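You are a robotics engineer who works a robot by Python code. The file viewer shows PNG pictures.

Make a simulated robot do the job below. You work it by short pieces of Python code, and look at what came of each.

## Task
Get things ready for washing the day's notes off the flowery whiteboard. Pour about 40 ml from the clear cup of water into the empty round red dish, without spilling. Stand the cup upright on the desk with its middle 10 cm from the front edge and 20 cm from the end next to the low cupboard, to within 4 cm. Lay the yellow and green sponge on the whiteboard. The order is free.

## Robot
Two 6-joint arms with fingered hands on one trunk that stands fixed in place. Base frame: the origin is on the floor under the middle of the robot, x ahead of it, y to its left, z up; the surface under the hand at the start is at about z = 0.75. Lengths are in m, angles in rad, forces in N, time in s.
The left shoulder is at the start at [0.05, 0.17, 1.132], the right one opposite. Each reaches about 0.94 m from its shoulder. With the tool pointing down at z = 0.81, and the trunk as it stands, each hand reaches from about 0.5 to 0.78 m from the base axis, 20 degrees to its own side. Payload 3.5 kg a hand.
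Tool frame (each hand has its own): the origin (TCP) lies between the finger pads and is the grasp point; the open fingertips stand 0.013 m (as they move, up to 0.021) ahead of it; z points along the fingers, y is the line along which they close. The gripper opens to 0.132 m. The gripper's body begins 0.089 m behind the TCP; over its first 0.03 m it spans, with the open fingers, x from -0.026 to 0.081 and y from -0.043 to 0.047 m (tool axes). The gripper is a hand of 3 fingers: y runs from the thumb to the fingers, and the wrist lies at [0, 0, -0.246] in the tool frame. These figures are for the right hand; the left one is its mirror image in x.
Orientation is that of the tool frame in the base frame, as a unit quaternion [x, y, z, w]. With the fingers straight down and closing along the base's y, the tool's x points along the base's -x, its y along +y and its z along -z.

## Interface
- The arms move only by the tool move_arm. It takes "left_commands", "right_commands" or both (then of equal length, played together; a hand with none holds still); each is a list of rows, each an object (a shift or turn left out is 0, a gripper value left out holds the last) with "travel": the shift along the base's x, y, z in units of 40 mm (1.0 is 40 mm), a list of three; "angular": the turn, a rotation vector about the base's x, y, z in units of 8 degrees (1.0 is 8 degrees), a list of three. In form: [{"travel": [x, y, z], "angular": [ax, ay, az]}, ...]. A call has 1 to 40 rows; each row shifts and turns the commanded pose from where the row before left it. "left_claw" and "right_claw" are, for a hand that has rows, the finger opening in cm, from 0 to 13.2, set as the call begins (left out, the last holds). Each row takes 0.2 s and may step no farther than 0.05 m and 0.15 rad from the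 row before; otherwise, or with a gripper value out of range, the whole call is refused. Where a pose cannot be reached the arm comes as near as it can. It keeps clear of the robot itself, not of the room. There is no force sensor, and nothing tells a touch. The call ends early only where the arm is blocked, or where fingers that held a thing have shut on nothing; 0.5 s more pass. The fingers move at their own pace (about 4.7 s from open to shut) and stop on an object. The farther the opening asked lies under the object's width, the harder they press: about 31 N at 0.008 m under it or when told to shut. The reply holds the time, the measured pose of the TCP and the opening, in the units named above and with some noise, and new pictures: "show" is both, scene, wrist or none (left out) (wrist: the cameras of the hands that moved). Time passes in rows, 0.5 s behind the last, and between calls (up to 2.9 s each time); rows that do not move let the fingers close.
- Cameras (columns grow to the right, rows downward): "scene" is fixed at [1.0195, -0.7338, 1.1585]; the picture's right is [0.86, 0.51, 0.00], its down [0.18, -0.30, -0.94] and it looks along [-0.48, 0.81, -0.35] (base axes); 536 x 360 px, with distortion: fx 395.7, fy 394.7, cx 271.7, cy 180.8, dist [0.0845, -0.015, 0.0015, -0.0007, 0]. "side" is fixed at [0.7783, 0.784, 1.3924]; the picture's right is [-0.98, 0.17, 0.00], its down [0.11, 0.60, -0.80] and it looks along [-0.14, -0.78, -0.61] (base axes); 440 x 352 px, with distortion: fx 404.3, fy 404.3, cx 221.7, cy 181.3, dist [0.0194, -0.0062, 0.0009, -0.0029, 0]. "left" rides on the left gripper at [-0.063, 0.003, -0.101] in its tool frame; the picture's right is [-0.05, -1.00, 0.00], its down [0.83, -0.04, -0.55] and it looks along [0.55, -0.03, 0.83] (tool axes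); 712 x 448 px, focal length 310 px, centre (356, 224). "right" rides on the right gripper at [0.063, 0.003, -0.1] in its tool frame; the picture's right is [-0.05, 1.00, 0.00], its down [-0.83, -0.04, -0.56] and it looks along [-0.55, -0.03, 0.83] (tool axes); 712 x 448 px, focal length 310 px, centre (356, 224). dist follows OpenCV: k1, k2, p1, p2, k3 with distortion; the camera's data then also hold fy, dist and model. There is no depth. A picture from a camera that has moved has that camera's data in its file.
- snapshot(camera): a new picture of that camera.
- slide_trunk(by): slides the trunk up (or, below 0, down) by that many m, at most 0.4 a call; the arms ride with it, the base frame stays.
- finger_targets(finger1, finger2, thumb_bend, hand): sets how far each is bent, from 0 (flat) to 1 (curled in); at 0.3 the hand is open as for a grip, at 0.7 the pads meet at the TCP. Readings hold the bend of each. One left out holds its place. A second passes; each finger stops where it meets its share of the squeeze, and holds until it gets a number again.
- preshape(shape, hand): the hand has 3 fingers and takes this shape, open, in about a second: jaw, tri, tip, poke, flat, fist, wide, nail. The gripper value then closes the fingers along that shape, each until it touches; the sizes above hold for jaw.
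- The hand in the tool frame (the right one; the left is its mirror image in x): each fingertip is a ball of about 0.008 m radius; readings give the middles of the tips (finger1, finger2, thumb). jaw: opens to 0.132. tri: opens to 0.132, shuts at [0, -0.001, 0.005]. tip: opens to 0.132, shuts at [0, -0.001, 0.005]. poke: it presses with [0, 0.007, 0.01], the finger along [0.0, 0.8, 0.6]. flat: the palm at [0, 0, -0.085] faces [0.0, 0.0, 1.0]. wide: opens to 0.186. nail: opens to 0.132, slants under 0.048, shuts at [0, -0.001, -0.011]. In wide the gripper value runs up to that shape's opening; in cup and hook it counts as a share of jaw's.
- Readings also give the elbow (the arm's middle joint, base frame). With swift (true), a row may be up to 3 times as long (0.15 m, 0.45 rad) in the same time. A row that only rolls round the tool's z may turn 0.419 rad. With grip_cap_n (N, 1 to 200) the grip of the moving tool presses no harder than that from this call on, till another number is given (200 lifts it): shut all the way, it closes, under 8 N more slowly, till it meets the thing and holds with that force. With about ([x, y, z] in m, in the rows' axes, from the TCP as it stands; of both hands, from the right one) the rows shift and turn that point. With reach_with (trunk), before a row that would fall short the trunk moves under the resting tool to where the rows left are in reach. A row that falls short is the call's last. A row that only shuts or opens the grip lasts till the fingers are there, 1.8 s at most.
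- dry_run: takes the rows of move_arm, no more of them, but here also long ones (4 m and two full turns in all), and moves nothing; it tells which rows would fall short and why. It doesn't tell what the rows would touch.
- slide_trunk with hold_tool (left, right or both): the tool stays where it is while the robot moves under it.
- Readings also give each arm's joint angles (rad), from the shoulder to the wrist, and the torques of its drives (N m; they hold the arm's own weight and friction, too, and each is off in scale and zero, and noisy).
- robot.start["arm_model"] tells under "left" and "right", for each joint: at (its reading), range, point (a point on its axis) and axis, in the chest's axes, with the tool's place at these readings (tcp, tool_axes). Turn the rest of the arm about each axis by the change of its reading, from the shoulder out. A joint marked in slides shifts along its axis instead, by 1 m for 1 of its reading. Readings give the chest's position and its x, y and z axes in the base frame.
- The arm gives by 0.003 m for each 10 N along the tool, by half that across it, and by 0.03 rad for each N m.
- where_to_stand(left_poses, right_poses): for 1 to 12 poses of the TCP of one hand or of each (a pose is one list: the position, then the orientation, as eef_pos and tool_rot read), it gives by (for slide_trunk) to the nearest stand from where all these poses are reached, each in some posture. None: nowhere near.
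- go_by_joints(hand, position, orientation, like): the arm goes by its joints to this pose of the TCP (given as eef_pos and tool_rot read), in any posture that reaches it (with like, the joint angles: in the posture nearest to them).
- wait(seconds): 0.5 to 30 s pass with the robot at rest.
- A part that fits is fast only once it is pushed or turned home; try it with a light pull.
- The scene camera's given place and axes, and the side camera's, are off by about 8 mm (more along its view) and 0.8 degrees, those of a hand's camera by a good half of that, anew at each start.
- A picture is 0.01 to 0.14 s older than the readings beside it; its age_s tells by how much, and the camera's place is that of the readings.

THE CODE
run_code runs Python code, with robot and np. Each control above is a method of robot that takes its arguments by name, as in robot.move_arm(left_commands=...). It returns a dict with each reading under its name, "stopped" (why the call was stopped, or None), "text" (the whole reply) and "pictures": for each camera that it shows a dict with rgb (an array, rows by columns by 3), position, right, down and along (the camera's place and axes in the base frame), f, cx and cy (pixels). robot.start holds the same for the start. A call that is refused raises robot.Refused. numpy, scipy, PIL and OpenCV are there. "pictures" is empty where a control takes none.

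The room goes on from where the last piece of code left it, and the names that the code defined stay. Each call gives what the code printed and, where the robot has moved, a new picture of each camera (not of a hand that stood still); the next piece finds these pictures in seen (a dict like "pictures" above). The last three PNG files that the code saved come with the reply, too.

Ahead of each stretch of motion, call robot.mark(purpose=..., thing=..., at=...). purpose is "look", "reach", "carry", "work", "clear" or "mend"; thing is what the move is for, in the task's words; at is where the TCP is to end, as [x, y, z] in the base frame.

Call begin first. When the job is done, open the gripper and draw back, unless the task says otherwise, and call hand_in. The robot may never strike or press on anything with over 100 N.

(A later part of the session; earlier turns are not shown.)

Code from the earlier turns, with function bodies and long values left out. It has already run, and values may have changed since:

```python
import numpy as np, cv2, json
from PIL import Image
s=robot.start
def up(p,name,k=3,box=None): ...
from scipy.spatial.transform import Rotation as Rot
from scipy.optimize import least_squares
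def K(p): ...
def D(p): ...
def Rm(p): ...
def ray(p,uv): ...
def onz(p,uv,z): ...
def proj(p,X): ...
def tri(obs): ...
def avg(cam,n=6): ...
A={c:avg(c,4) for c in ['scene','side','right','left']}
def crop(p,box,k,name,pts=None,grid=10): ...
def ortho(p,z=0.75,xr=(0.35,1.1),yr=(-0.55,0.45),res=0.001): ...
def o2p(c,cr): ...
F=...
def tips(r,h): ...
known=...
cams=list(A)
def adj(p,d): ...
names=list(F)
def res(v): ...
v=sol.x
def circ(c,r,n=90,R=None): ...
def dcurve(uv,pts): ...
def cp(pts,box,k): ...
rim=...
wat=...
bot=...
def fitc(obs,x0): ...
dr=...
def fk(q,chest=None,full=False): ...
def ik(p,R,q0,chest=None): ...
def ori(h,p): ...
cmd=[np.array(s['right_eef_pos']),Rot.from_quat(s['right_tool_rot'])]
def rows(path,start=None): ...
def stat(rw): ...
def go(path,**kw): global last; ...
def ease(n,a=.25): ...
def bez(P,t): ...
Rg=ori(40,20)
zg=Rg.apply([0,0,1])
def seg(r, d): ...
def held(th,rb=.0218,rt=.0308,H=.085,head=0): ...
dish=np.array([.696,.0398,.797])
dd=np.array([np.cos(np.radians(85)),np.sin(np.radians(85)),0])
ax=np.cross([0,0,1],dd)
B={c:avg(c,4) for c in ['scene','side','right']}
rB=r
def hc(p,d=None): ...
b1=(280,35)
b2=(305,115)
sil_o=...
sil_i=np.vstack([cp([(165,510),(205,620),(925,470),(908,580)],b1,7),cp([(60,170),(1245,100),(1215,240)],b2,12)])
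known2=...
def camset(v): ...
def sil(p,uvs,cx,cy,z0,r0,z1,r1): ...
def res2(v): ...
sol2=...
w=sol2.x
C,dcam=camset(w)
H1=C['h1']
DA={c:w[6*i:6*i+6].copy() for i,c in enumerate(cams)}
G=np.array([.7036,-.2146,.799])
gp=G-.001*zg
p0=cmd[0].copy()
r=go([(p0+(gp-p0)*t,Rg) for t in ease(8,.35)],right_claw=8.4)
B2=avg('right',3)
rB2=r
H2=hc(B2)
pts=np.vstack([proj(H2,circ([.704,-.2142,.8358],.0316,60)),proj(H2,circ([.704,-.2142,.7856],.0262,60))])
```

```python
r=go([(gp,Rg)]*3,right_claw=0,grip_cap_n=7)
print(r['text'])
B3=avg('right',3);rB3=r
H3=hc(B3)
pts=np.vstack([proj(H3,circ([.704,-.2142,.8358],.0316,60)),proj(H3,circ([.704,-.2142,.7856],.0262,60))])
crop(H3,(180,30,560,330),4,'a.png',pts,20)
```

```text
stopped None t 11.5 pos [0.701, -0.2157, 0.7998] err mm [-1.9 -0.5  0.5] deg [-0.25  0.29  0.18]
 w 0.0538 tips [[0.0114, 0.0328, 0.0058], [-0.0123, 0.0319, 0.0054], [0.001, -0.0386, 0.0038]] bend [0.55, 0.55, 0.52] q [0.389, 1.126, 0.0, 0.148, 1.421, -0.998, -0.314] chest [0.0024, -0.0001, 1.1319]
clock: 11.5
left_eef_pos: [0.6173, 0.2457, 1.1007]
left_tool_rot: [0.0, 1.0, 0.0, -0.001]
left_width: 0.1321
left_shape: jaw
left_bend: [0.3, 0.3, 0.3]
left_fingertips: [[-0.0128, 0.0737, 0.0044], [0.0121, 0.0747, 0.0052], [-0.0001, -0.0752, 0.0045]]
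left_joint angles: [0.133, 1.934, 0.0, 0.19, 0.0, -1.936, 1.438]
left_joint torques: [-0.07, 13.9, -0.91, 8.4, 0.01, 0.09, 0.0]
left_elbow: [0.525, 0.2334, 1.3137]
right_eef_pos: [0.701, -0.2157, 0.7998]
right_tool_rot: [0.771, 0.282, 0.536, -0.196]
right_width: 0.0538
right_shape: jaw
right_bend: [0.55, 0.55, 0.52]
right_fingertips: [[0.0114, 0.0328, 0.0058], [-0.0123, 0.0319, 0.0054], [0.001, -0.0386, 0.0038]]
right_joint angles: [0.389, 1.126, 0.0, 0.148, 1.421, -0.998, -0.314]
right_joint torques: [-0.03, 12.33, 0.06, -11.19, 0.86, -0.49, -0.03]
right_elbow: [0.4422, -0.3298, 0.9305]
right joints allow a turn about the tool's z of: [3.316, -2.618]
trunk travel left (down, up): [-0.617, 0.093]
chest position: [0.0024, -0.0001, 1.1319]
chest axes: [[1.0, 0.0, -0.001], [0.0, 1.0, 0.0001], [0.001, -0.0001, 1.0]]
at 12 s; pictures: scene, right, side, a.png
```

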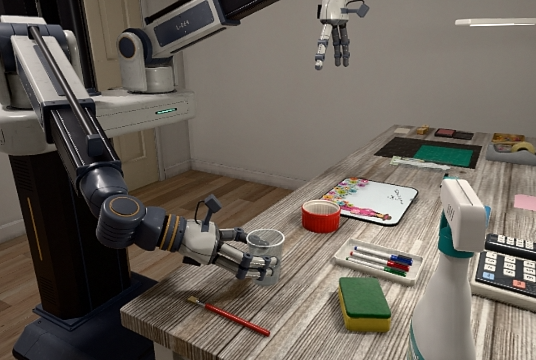

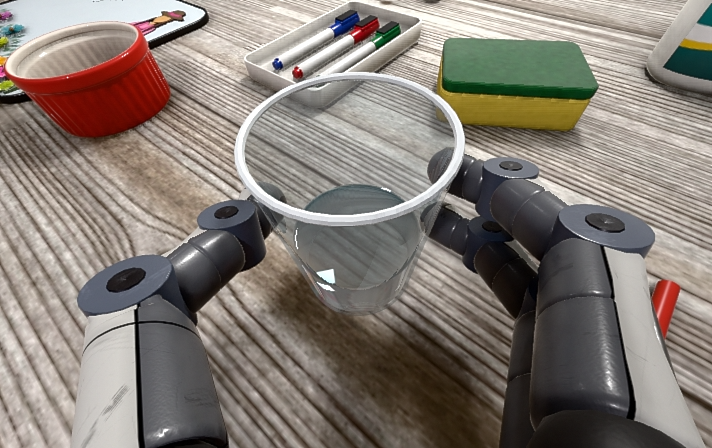

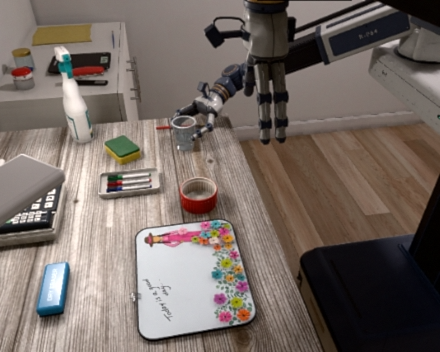

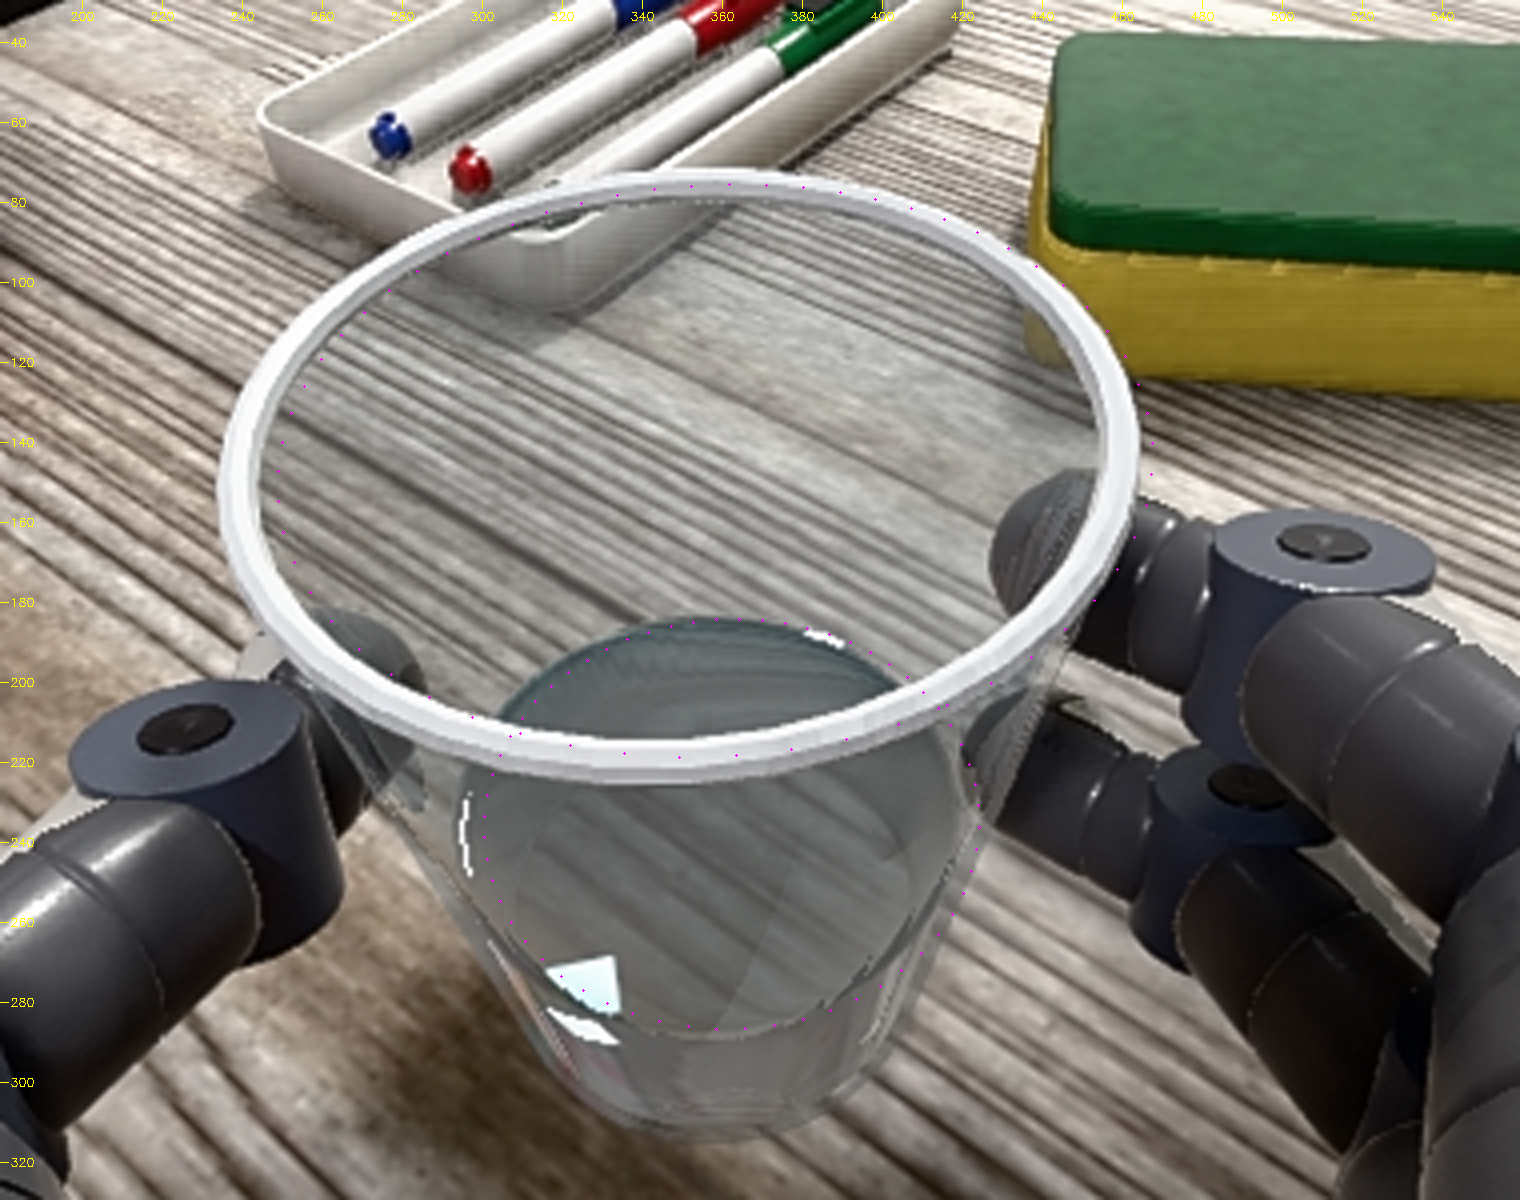

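```python
from scipy.ndimage import map_coordinates, gaussian_filter
def tool(r): return np.array(r['right_eef_pos']),Rot.from_quat(r['right_tool_rot'])
# camera mount in the tool frame (nominal data), averaged over the pictures so far
Ms=[(Rot.from_quat(r_['right_tool_rot']).inv()*Rot.from_matrix(Rm(p_).T),Rot.from_quat(r_['right_tool_rot']).inv().apply(np.array(p_['position'])-r_['right_eef_pos'])) for r_,p_ in[(s,A['right']),(rB,B['right']),(rB2,B2),(rB3,B3)]]
MR=Rot.concatenate([m[0] for m in Ms]).mean();Mt=np.mean([m[1] for m in Ms],0)
def toolp(p):
    R=Rot.from_matrix(Rm(p).T)*MR.inv();return np.array(p['position'])-R.apply(Mt),R
def Rax(u):
    u=np.array(u)/np.linalg.norm(u);c=np.cross([0,0,1],u);n=np.linalg.norm(c)
    return Rot.from_rotvec(c/max(n,1e-12)*np.arctan2(n,u[2]))
def rimfit(H,c0,u0,rad=.0316):
    im=H['rgb'].astype(float);sc=gaussian_filter(np.clip((im[...,2]-3*np.clip(im[...,0]-im[...,2]+3,0,None)),0,200),.6)
    c,u=np.array(c0),np.array(u0,float)
    for it,W in enumerate([12,5,4]):
        P=circ(c,rad,72,Rax(u));uv=proj(H,P);t=np.roll(uv,-1,0)-np.roll(uv,1,0);n=np.stack([t[:,1],-t[:,0]],1);n/=np.linalg.norm(n,axis=1)[:,None];obs=[]
        for a,b,X in zip(uv,n,P):
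            hw=.00135*H['f']/((X-H['position'])@H['along']);o=np.arange(-W,W+.01,.1)
            g=lambda d:map_coordinates(sc,[a[1]+b[1]*(o+d),a[0]+b[0]*(o+d)],order=1)
            S=g(hw-1)+g(-hw+1)-g(hw+1)-g(-hw-1)+.5*g(0)+.3*(g(hw/2)+g(-hw/2));obs.append(a+b*o[S.argmax()])
        obs=np.array(obs);R0=Rax(u)
        f=lambda x:dcurve(proj(H,circ(x[:3],rad,180,R0*Rot.from_rotvec([x[3],x[4],0]))),obs)
        o=least_squares(f,np.r_[c,0,0],x_scale=[.001]*3+[.03]*2,loss='cauchy',f_scale=.5);c=o.x[:3];u=(R0*Rot.from_rotvec([o.x[3],o.x[4],0])).apply([0,0,1])
    return c,u,np.median(np.abs(o.fun)),obs
for H in(H1,H2,H3):
    c,u,e,obs=rimfit(H,[.703,-.2135,.8358],[0,0,1]);print(c.round(4),np.degrees(u[:2]).round(2),round(e,2))
tp,tR_=toolp(B3);cT=tR_.inv().apply(c-tp);uT=tR_.inv().apply(u);uT0=tR_.inv().apply([0,0,1]);print(cT,uT,uT0)
dish=np.array([.6962,.041,.7975])
def cup_pose(th,lip,cT_=None,uT_=None):
    cT_=cT if cT_ is None else cT_;uT_=uT0 if uT_ is None else uT_
    Ru=Rax(Rg.apply(uT_)).inv()*Rg
    Rt=Rot.from_rotvec(ax*np.radians(th));R=Rt*Ru
    return lip-Rt.apply(.0316*dd)-R.apply(cT_),R
def lip_at(th): return dish-.010*dd+[0,0,np.interp(th,[40,50,61,74,85],[.042,.033,.025,.018,.016])]
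def clear(p,R):
    c=p+R.apply(cT);u=R.apply(uT0);Ra=Rax(u)
    cup=np.vstack([circ(c-u*h,.033-h*.085,48,Ra) for h in np.linspace(0,.085,30)])
    ring=circ(dish-[0,0,.002],.042,90)
    th_=p+R.apply([[0,-.039,.004],[0,-.041,-.018],[0,-.042,-.045],[0,-.035,-.085]])
    dm=lambda X:np.linalg.norm(X[:,None]-ring[None],axis=2).min()-.002
    return round(dm(cup),3),round(dm(th_)-.012,3),round(cup[:,2].min()-.751,3)
lip0=cmd[0]+Rg.apply(cT)+.0316*dd
pe,Re=cup_pose(52,lip_at(52))
path=[];p0=cmd[0].copy();dR=(Re*Rg.inv()).as_rotvec()
for t in ease(28,.3):
    k=np.clip((t-.3)/.7,0,1);k=k*k*(2-k)
    path.append((bez([p0,p0+[0,0,.07],pe+[0,-.08,.022],pe],t),Rot.from_rotvec(dR*k)*Rg))
print(stat(rows(path)))
for i,(p,R) in enumerate(path):
    if i%2: print(i,p.round(3),round(np.degrees(np.arccos(R.apply(uT0)[2])),1),clear(p,R))
for th in(56,61,66,70,74,78): print(th,clear(*cup_pose(th,lip_at(th))))
print(robot.dry_run(right_commands=rows(path+[cup_pose(th,lip_at(th)) for th in(58,64,70,76)]))['text'])
```

```text
[ 0.7032 -0.2148  0.8363] [-0.08 -0.03] 0.2
[ 0.704  -0.2143  0.8365] [-0.19 -0.17] 0.18
[ 0.7018 -0.2127  0.8365] [-0.15 -0.25] 0.19
[ 0.03416174 -0.00189602 -0.01120888] [ 0.93589238  0.0015923  -0.35228245] [ 9.37575497e-01 -4.08425394e-06 -3.47781811e-01]
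n 28 max step 0.0132 m 0.084 rad
1 [ 0.703 -0.215  0.801] 0.4 (np.float64(0.18), np.float64(0.169), np.float64(0.001))
3 [ 0.703 -0.214  0.809] 0.4 (np.float64(0.18), np.float64(0.168), np.float64(0.008))
5 [ 0.702 -0.211  0.82 ] 0.4 (np.float64(0.177), np.float64(0.166), np.float64(0.02))
7 [ 0.702 -0.201  0.833] 0.4 (np.float64(0.169), np.float64(0.159), np.float64(0.033))
9 [ 0.7   -0.187  0.842] 0.3 (np.float64(0.155), np.float64(0.147), np.float64(0.042))
11 [ 0.699 -0.168  0.848] 1.9 (np.float64(0.138), np.float64(0.131), np.float64(0.047))
13 [ 0.697 -0.147  0.851] 7.1 (np.float64(0.12), np.float64(0.112), np.float64(0.048))
15 [ 0.695 -0.123  0.851] 14.6 (np.float64(0.099), np.float64(0.09), np.float64(0.046))
17 [ 0.694 -0.097  0.849] 23.6 (np.float64(0.076), np.float64(0.067), np.float64(0.042))
19 [ 0.693 -0.071  0.846] 33.2 (np.float64(0.052), np.float64(0.044), np.float64(0.038))
21 [ 0.692 -0.047  0.841] 42.1 (np.float64(0.031), np.float64(0.023), np.float64(0.035))
23 [ 0.691 -0.029  0.837] 48.3 (np.float64(0.016), np.float64(0.009), np.float64(0.032))
25 [ 0.691 -0.02   0.834] 51.4 (np.float64(0.009), np.float64(0.002), np.float64(0.031))
27 [ 0.691 -0.018  0.834] 52.0 (np.float64(0.007), np.float64(0.001), np.float64(0.03))
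56 (np.float64(0.008), np.float64(0.001), np.float64(0.032))
61 (np.float64(0.008), np.float64(0.001), np.float64(0.035))
66 (np.float64(0.009), np.float64(0.002), np.float64(0.04))
70 (np.float64(0.01), np.float64(0.003), np.float64(0.043))
74 (np.float64(0.01), np.float64(0.003), np.float64(0.047))
78 (np.float64(0.012), np.float64(0.005), np.float64(0.052))
every row is in reach
right fingertips at the last pose, as now bent (base frame): [[0.721, -0.009, 0.86], [0.712, -0.031, 0.86], [0.668, -0.003, 0.812]]
at 12 s; pictures: scene, side
```

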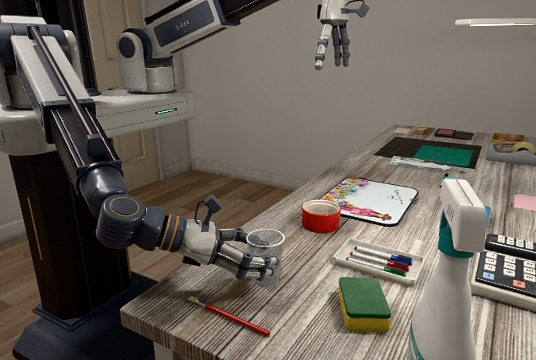

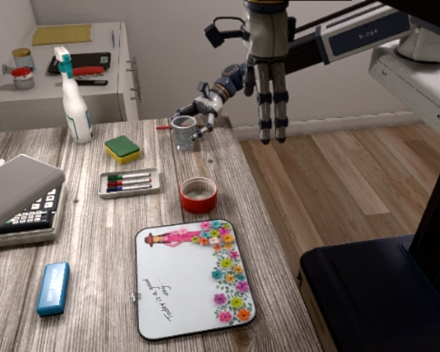

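```python
def lip_at(th): return dish-.011*dd+[0,0,np.interp(th,[40,50,61,74,85],[.046,.038,.031,.023,.020])]
pe,Re=cup_pose(42,lip_at(42))
path=[];p0=cmd[0].copy();dR=(Re*Rg.inv()).as_rotvec()
for t in ease(26,.3):
    k=np.clip((t-.35)/.65,0,1);k=k*k*(2-k)
    path.append((bez([p0,p0+[0,0,.07],pe+[0,-.08,.02],pe],t),Rot.from_rotvec(dR*k)*Rg))
print(stat(rows(path)),clear(pe,Re))
robot.mark(purpose="carry",thing="clear cup of water",at=pe.tolist())
r=go(path)
def look(name='a.png'):
    p=avg('right',3);H=hc(p);tp,R=toolp(p)
    c,u,e,obs=rimfit(H,tp+R.apply(cT),R.apply(uT))
    dn=np.array([0,0,-1.])+u*u[2];dn/=np.linalg.norm(dn)
    print('tilt',np.degrees(np.arccos(u[2])).round(2),'rigid tilt',np.degrees(np.arccos(R.apply(uT0)[2])).round(2),'dir',np.degrees(np.arctan2(u[1],u[0])).round(1),'lip-dish',(c+.0316*dn-dish).round(4),'fit',round(e,2))
    print('slip mm',((R.inv().apply(c-tp)-cT)*1e3).round(1),'deg',np.degrees(np.cross(uT,R.inv().apply(u))).round(2))
    up(p,name,2);return dict(p=p,H=H,c=c,u=u,cT=R.inv().apply(c-tp),uT=R.inv().apply(u))
L1=look()
def both(name='b.png'):
    a=avg('scene',3);b=avg('side',3)
    Image.fromarray(np.hstack([crop(a,(260,140,370,250),7,None),crop(b,(150,115,260,225),7,None)])).save(name);return a,b
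S1=both()
```

```text
n 26 max step 0.0140 m 0.079 rad (np.float64(0.009), np.float64(0.007), np.float64(0.032))
stopped None t 17.2 pos [0.6898, -0.0188, 0.8405] err mm [-1.5  0.2  2.6] deg [-0.07 -0.09  0.04]
 w 0.0534 tips [[0.0114, 0.0328, 0.0058], [-0.0123, 0.0319, 0.0054], [0.001, -0.0386, 0.0038]] bend [0.55, 0.55, 0.52] q [-0.215, 1.33, 0.0, 0.077, 0.096, -0.538, 0.709] chest [0.0024, 0.0003, 1.1319]
tilt 41.34 rigid tilt 42.19 dir 87.1 lip-dish [-0.0029 -0.0106  0.0474] fit 0.31
slip mm [-0.4  0.2 -0.9] deg [-0.14  1.25 -0.36]
at 17 s; pictures: scene, right, side, a.png, b.png
```

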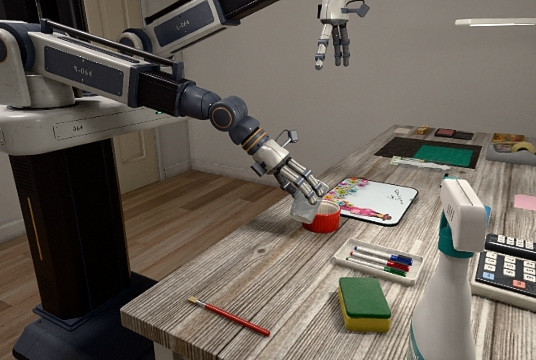

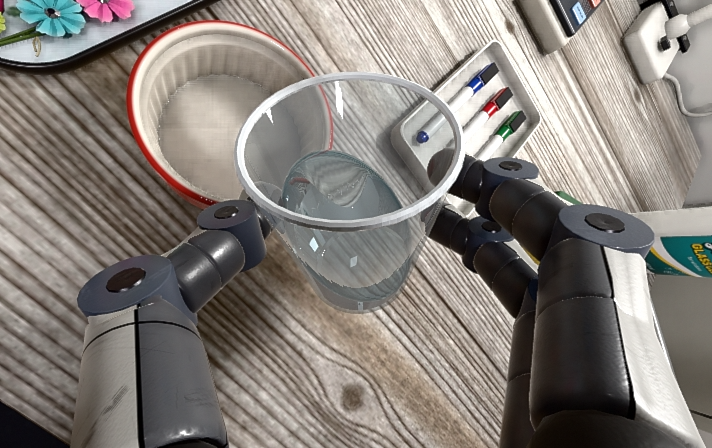

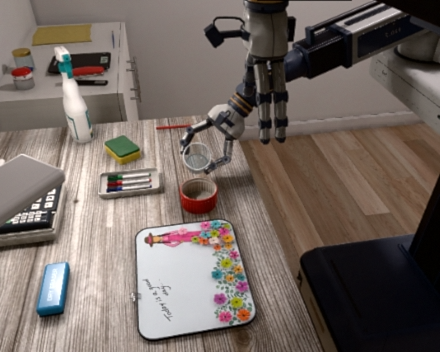

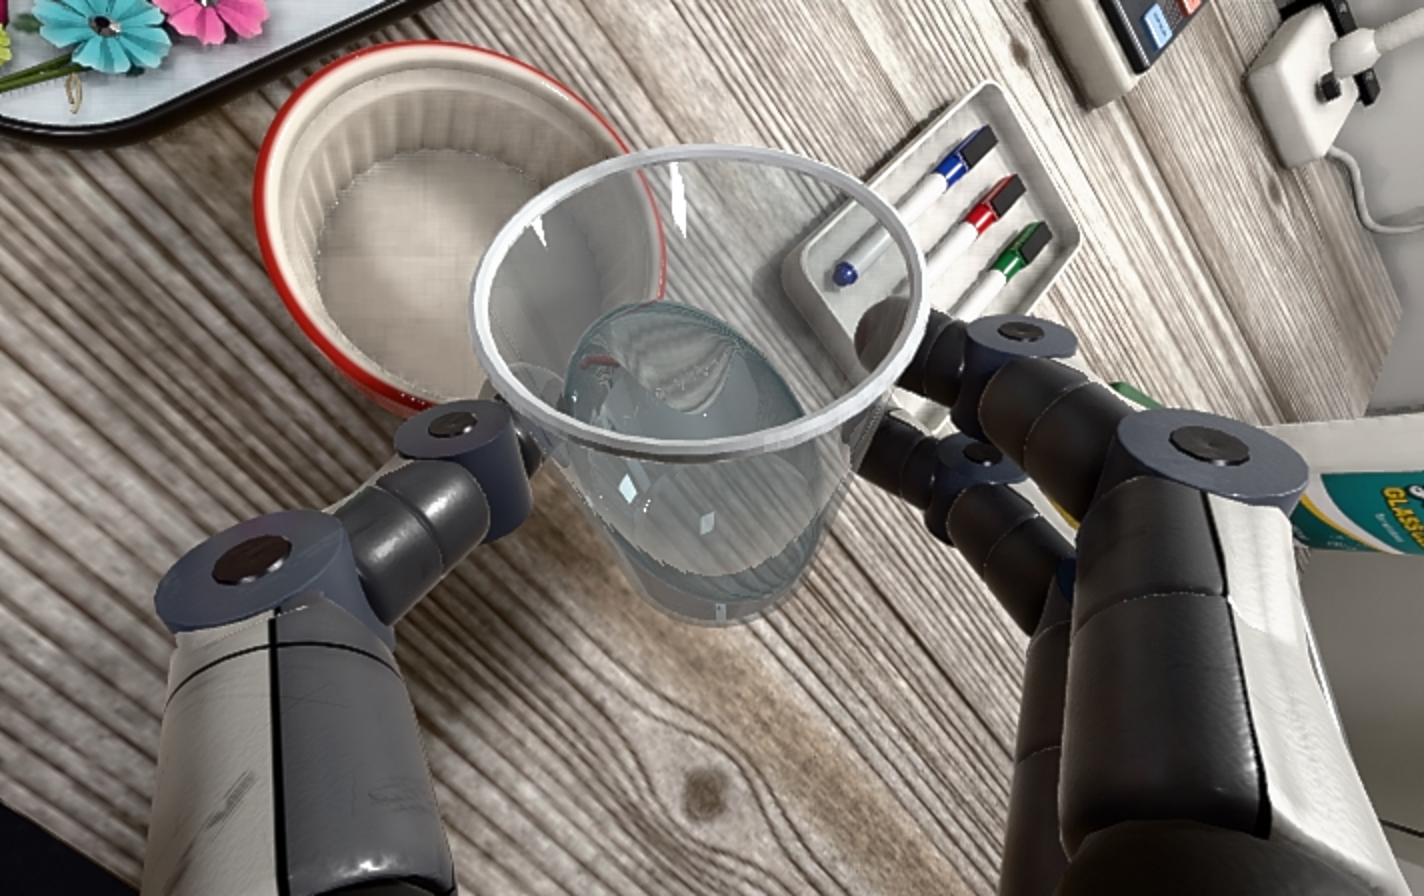

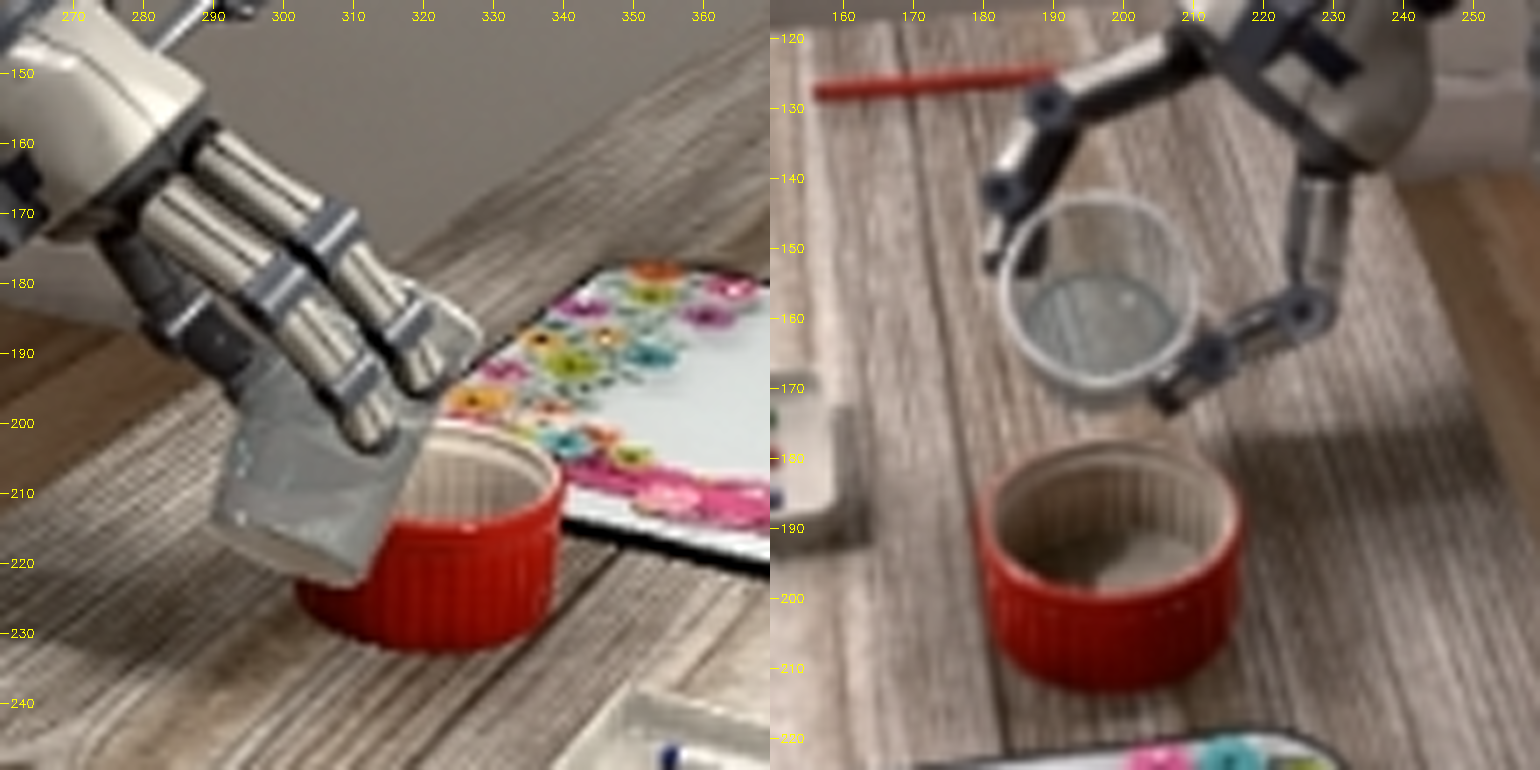

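```python
H=L1['H']
RT,RB,HH=.0307,.0234,.0825   # inner radii and depth below the rim centre
def surf(c,u,zw,n=120):
    Ra=Rax(u);t=np.linspace(0,2*np.pi,n,endpoint=False);e=Ra.apply(np.stack([np.cos(t),np.sin(t),0*t],1))
    a=c+RT*e;b=c-u*HH+RB*e;k=(zw-a[:,2])/(b[:,2]-a[:,2]);return a+(b-a)*k[:,None],k
def vol(c,u,zw,HH_=None):
    Hh=HH_ or HH
    h=(np.arange(400)+.5)/400*Hh;r_=RT+(RB-RT)*h/HH;zc=c[2]-u[2]*h;sn=max(np.hypot(u[0],u[1]),1e-6)
    return seg(r_,(zc-zw)/sn).mean()*Hh*1e6
print('upright',vol(np.array([0,0,.8365]),np.array([0,0,1.]),.7859))
wp=np.array([(570,370),(600,322),(650,300),(700,310),(760,355),(800,408),(565,400),(700,575),(640,555),(770,560)])/2-.25
o=least_squares(lambda x:dcurve(proj(H,surf(L1['c'],L1['u'],x[0])[0]),wp[:7]),[.825],x_scale=.001);print(o.x,o.fun.round(1),vol(L1['c'],L1['u'],o.x[0]))
db=np.array([(318,250),(340,190),(390,158),(440,150),(500,163),(540,188),(330,305),(597,270)])/2-.25
o2=least_squares(lambda x:dcurve(proj(H,circ([dish[0],dish[1],x[0]],x[1])),db),[.757,.035],x_scale=.001);print(o2.x,o2.fun.round(1))
crop(H,(115,10,475,320),4,'a.png',np.vstack([proj(H,surf(L1['c'],L1['u'],o.x[0])[0]),proj(H,circ(dish,.042)),proj(H,circ(L1['c'],.0316,60,Rax(L1['u']))),proj(H,circ(L1['c']-L1['u']*.0845,.025,60,Rax(L1['u']))),proj(H,circ([dish[0],dish[1],o2.x[0]],o2.x[1]))]),20)
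for th in range(57,80,2): print(th,round(held(th,RB,RT,HH+.001),1),round(held(th,RB,RT,HH+.001,head=.001),1))
```

```text
upright 61.90878027643655
[0.82699234] [-0.1 -0.5  0.9  0.4 -1.1 -0.2  0.2] 61.45605603339919
[0.76255539 0.0371299 ] [ 0.9  2.7  1.   0.2 -0.9 -2.  -2.  -1. ]
57 77.4 81.6
59 70.0 74.2
61 62.5 66.7
63 55.2 59.3
65 48.1 52.1
67 41.2 45.1
69 34.7 38.4
71 28.5 32.0
73 22.7 26.0
75 17.4 20.4
77 12.5 15.3
79 8.2 10.6
at 17 s; pictures: a.png
```

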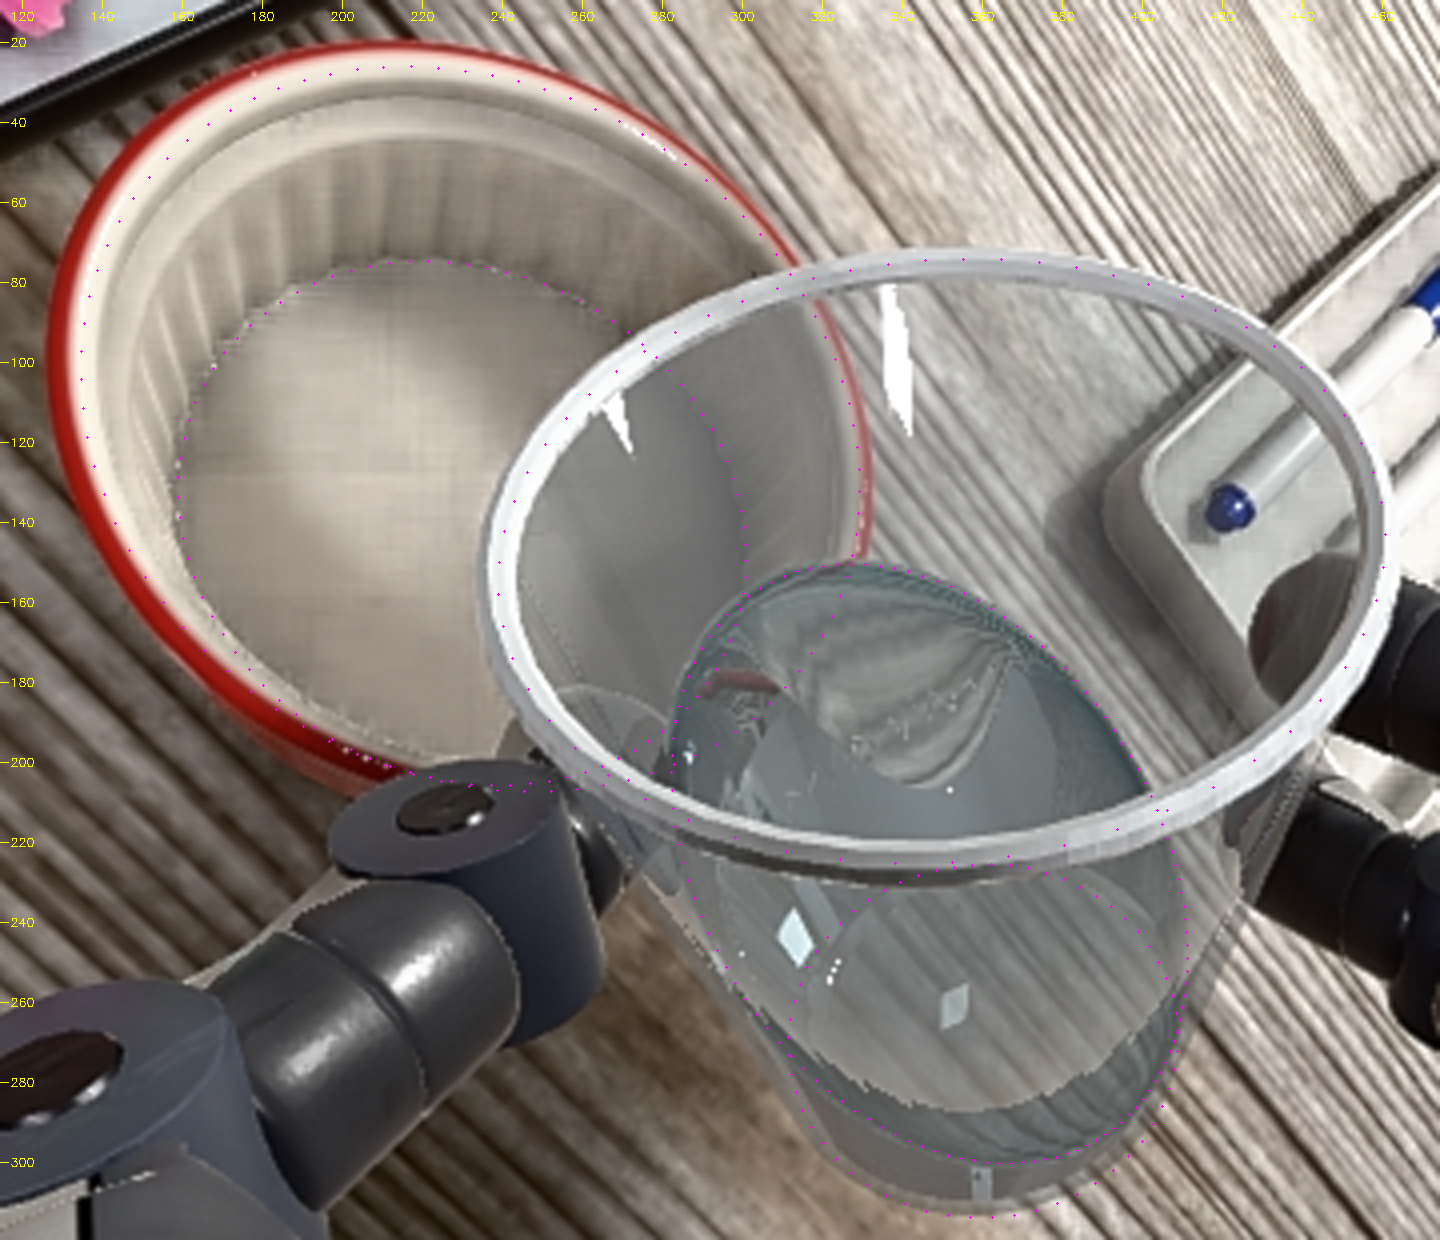

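```python
ths=[];th=42.;TH=74.3
while th<TH-1e-6:
    step=min(np.interp(th,[42,42.5,44,53,60,72,TH],[.6,1.3,2.2,2.2,.8,.8,.35]),TH-th);th+=step;ths.append(th)
print(len(ths),np.round(ths,1))
off=np.array([.002,0,-.001])
path=[cup_pose(t,lip_at(t)+off*min(1,(t-42)/12)) for t in ths]
robot.mark(purpose="work",thing="pour water from the clear cup into the round red dish",at=path[-1][0].tolist())
r=go(path)
L2=look();S2=both()
```

```text
30 [42.6 44.  46.1 48.3 50.5 52.7 54.9 56.7 58.2 59.4 60.3 61.1 61.9 62.7
 63.5 64.3 65.1 65.9 66.7 67.5 68.3 69.1 69.9 70.7 71.5 72.3 73.  73.6
 74.1 74.3]
stopped None t 23.2 pos [0.692, -0.0116, 0.8453] err mm [-1.8  2.   3. ] deg [0.13 0.15 0.07]
 w 0.0534 tips [[0.0114, 0.0328, 0.0058], [-0.0123, 0.0319, 0.0054], [0.001, -0.0386, 0.0038]] bend [0.55, 0.56, 0.52] q [-0.408, 1.372, 0.0, 0.117, -0.628, -0.871, 1.042] chest [0.0024, 0.0004, 1.1319]
tilt 76.01 rigid tilt 74.22 dir 85.1 lip-dish [-0.0014 -0.0099  0.0234] fit 0.8
slip mm [ 1.4  0.9 -0.9] deg [-0.51 -1.46 -1.35]
at 25 s; pictures: scene, right, side, a.png, b.png
```

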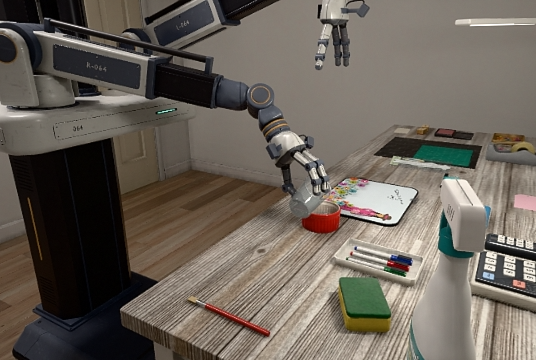

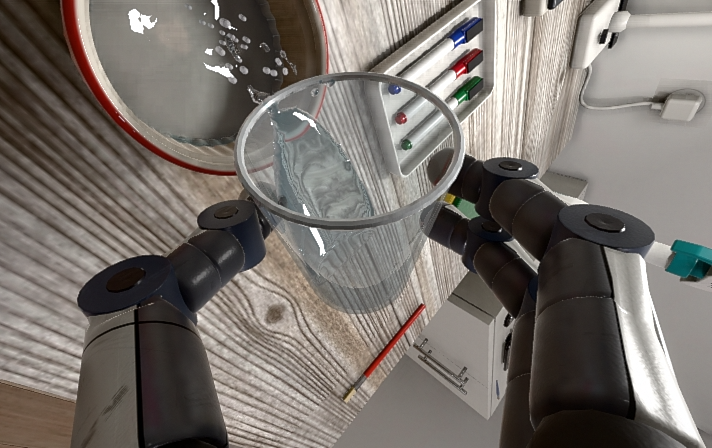

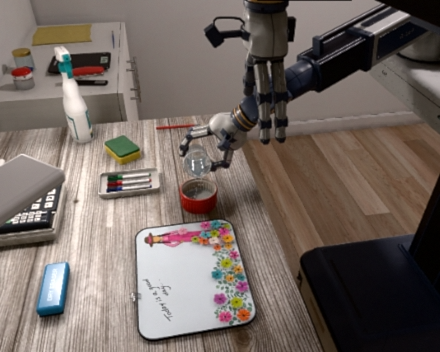

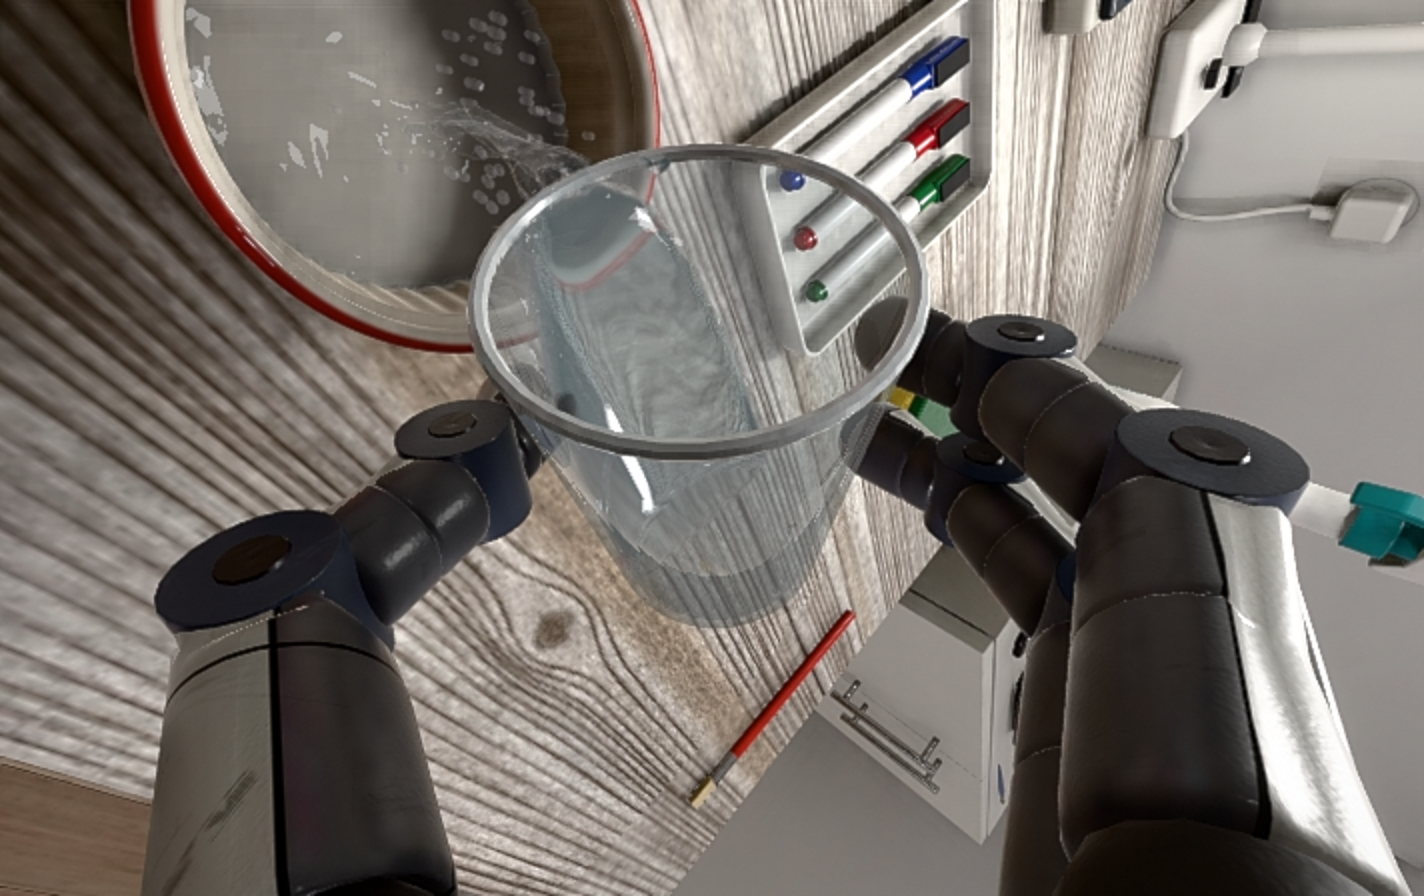

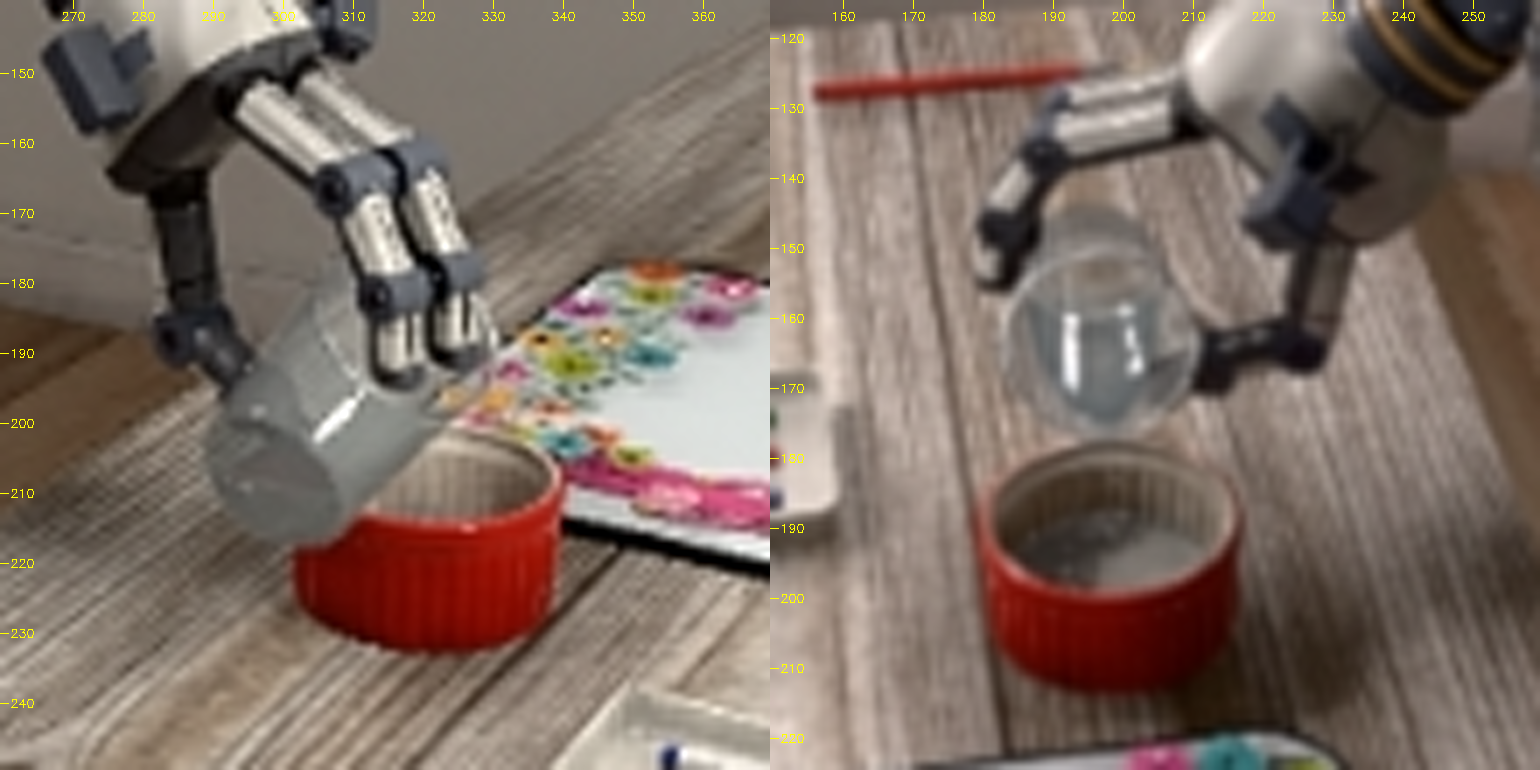

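```python
p=seen['right'];H=hc(p);tp,R=toolp(p);P2=p
cTm=L1['cT']+[.0003,0,0];uTm=L1['uT']
c=tp+R.apply(cTm);u=R.apply(uTm);print(np.degrees(np.arccos(u[2])))
zl=c[2]-RT*np.hypot(u[0],u[1])
pts=[proj(H,circ(c,.0316,60,Rax(u)))]
for hd in(0,.003):
    X,k=surf(c,u,zl+hd,360);pts.append(proj(H,X[(k>=0)&(k<=1)]));print(hd,vol(c,u,zl+hd))
crop(H,(225,60,475,320),6,'a.png',np.vstack(pts),20)
crop(H,(50,0,340,190),5,'b.png',None,20)
```

```text
73.67833304040462
0 20.093470543372415
0.003 30.156492855943817
at 25 s; pictures: a.png, b.png
```

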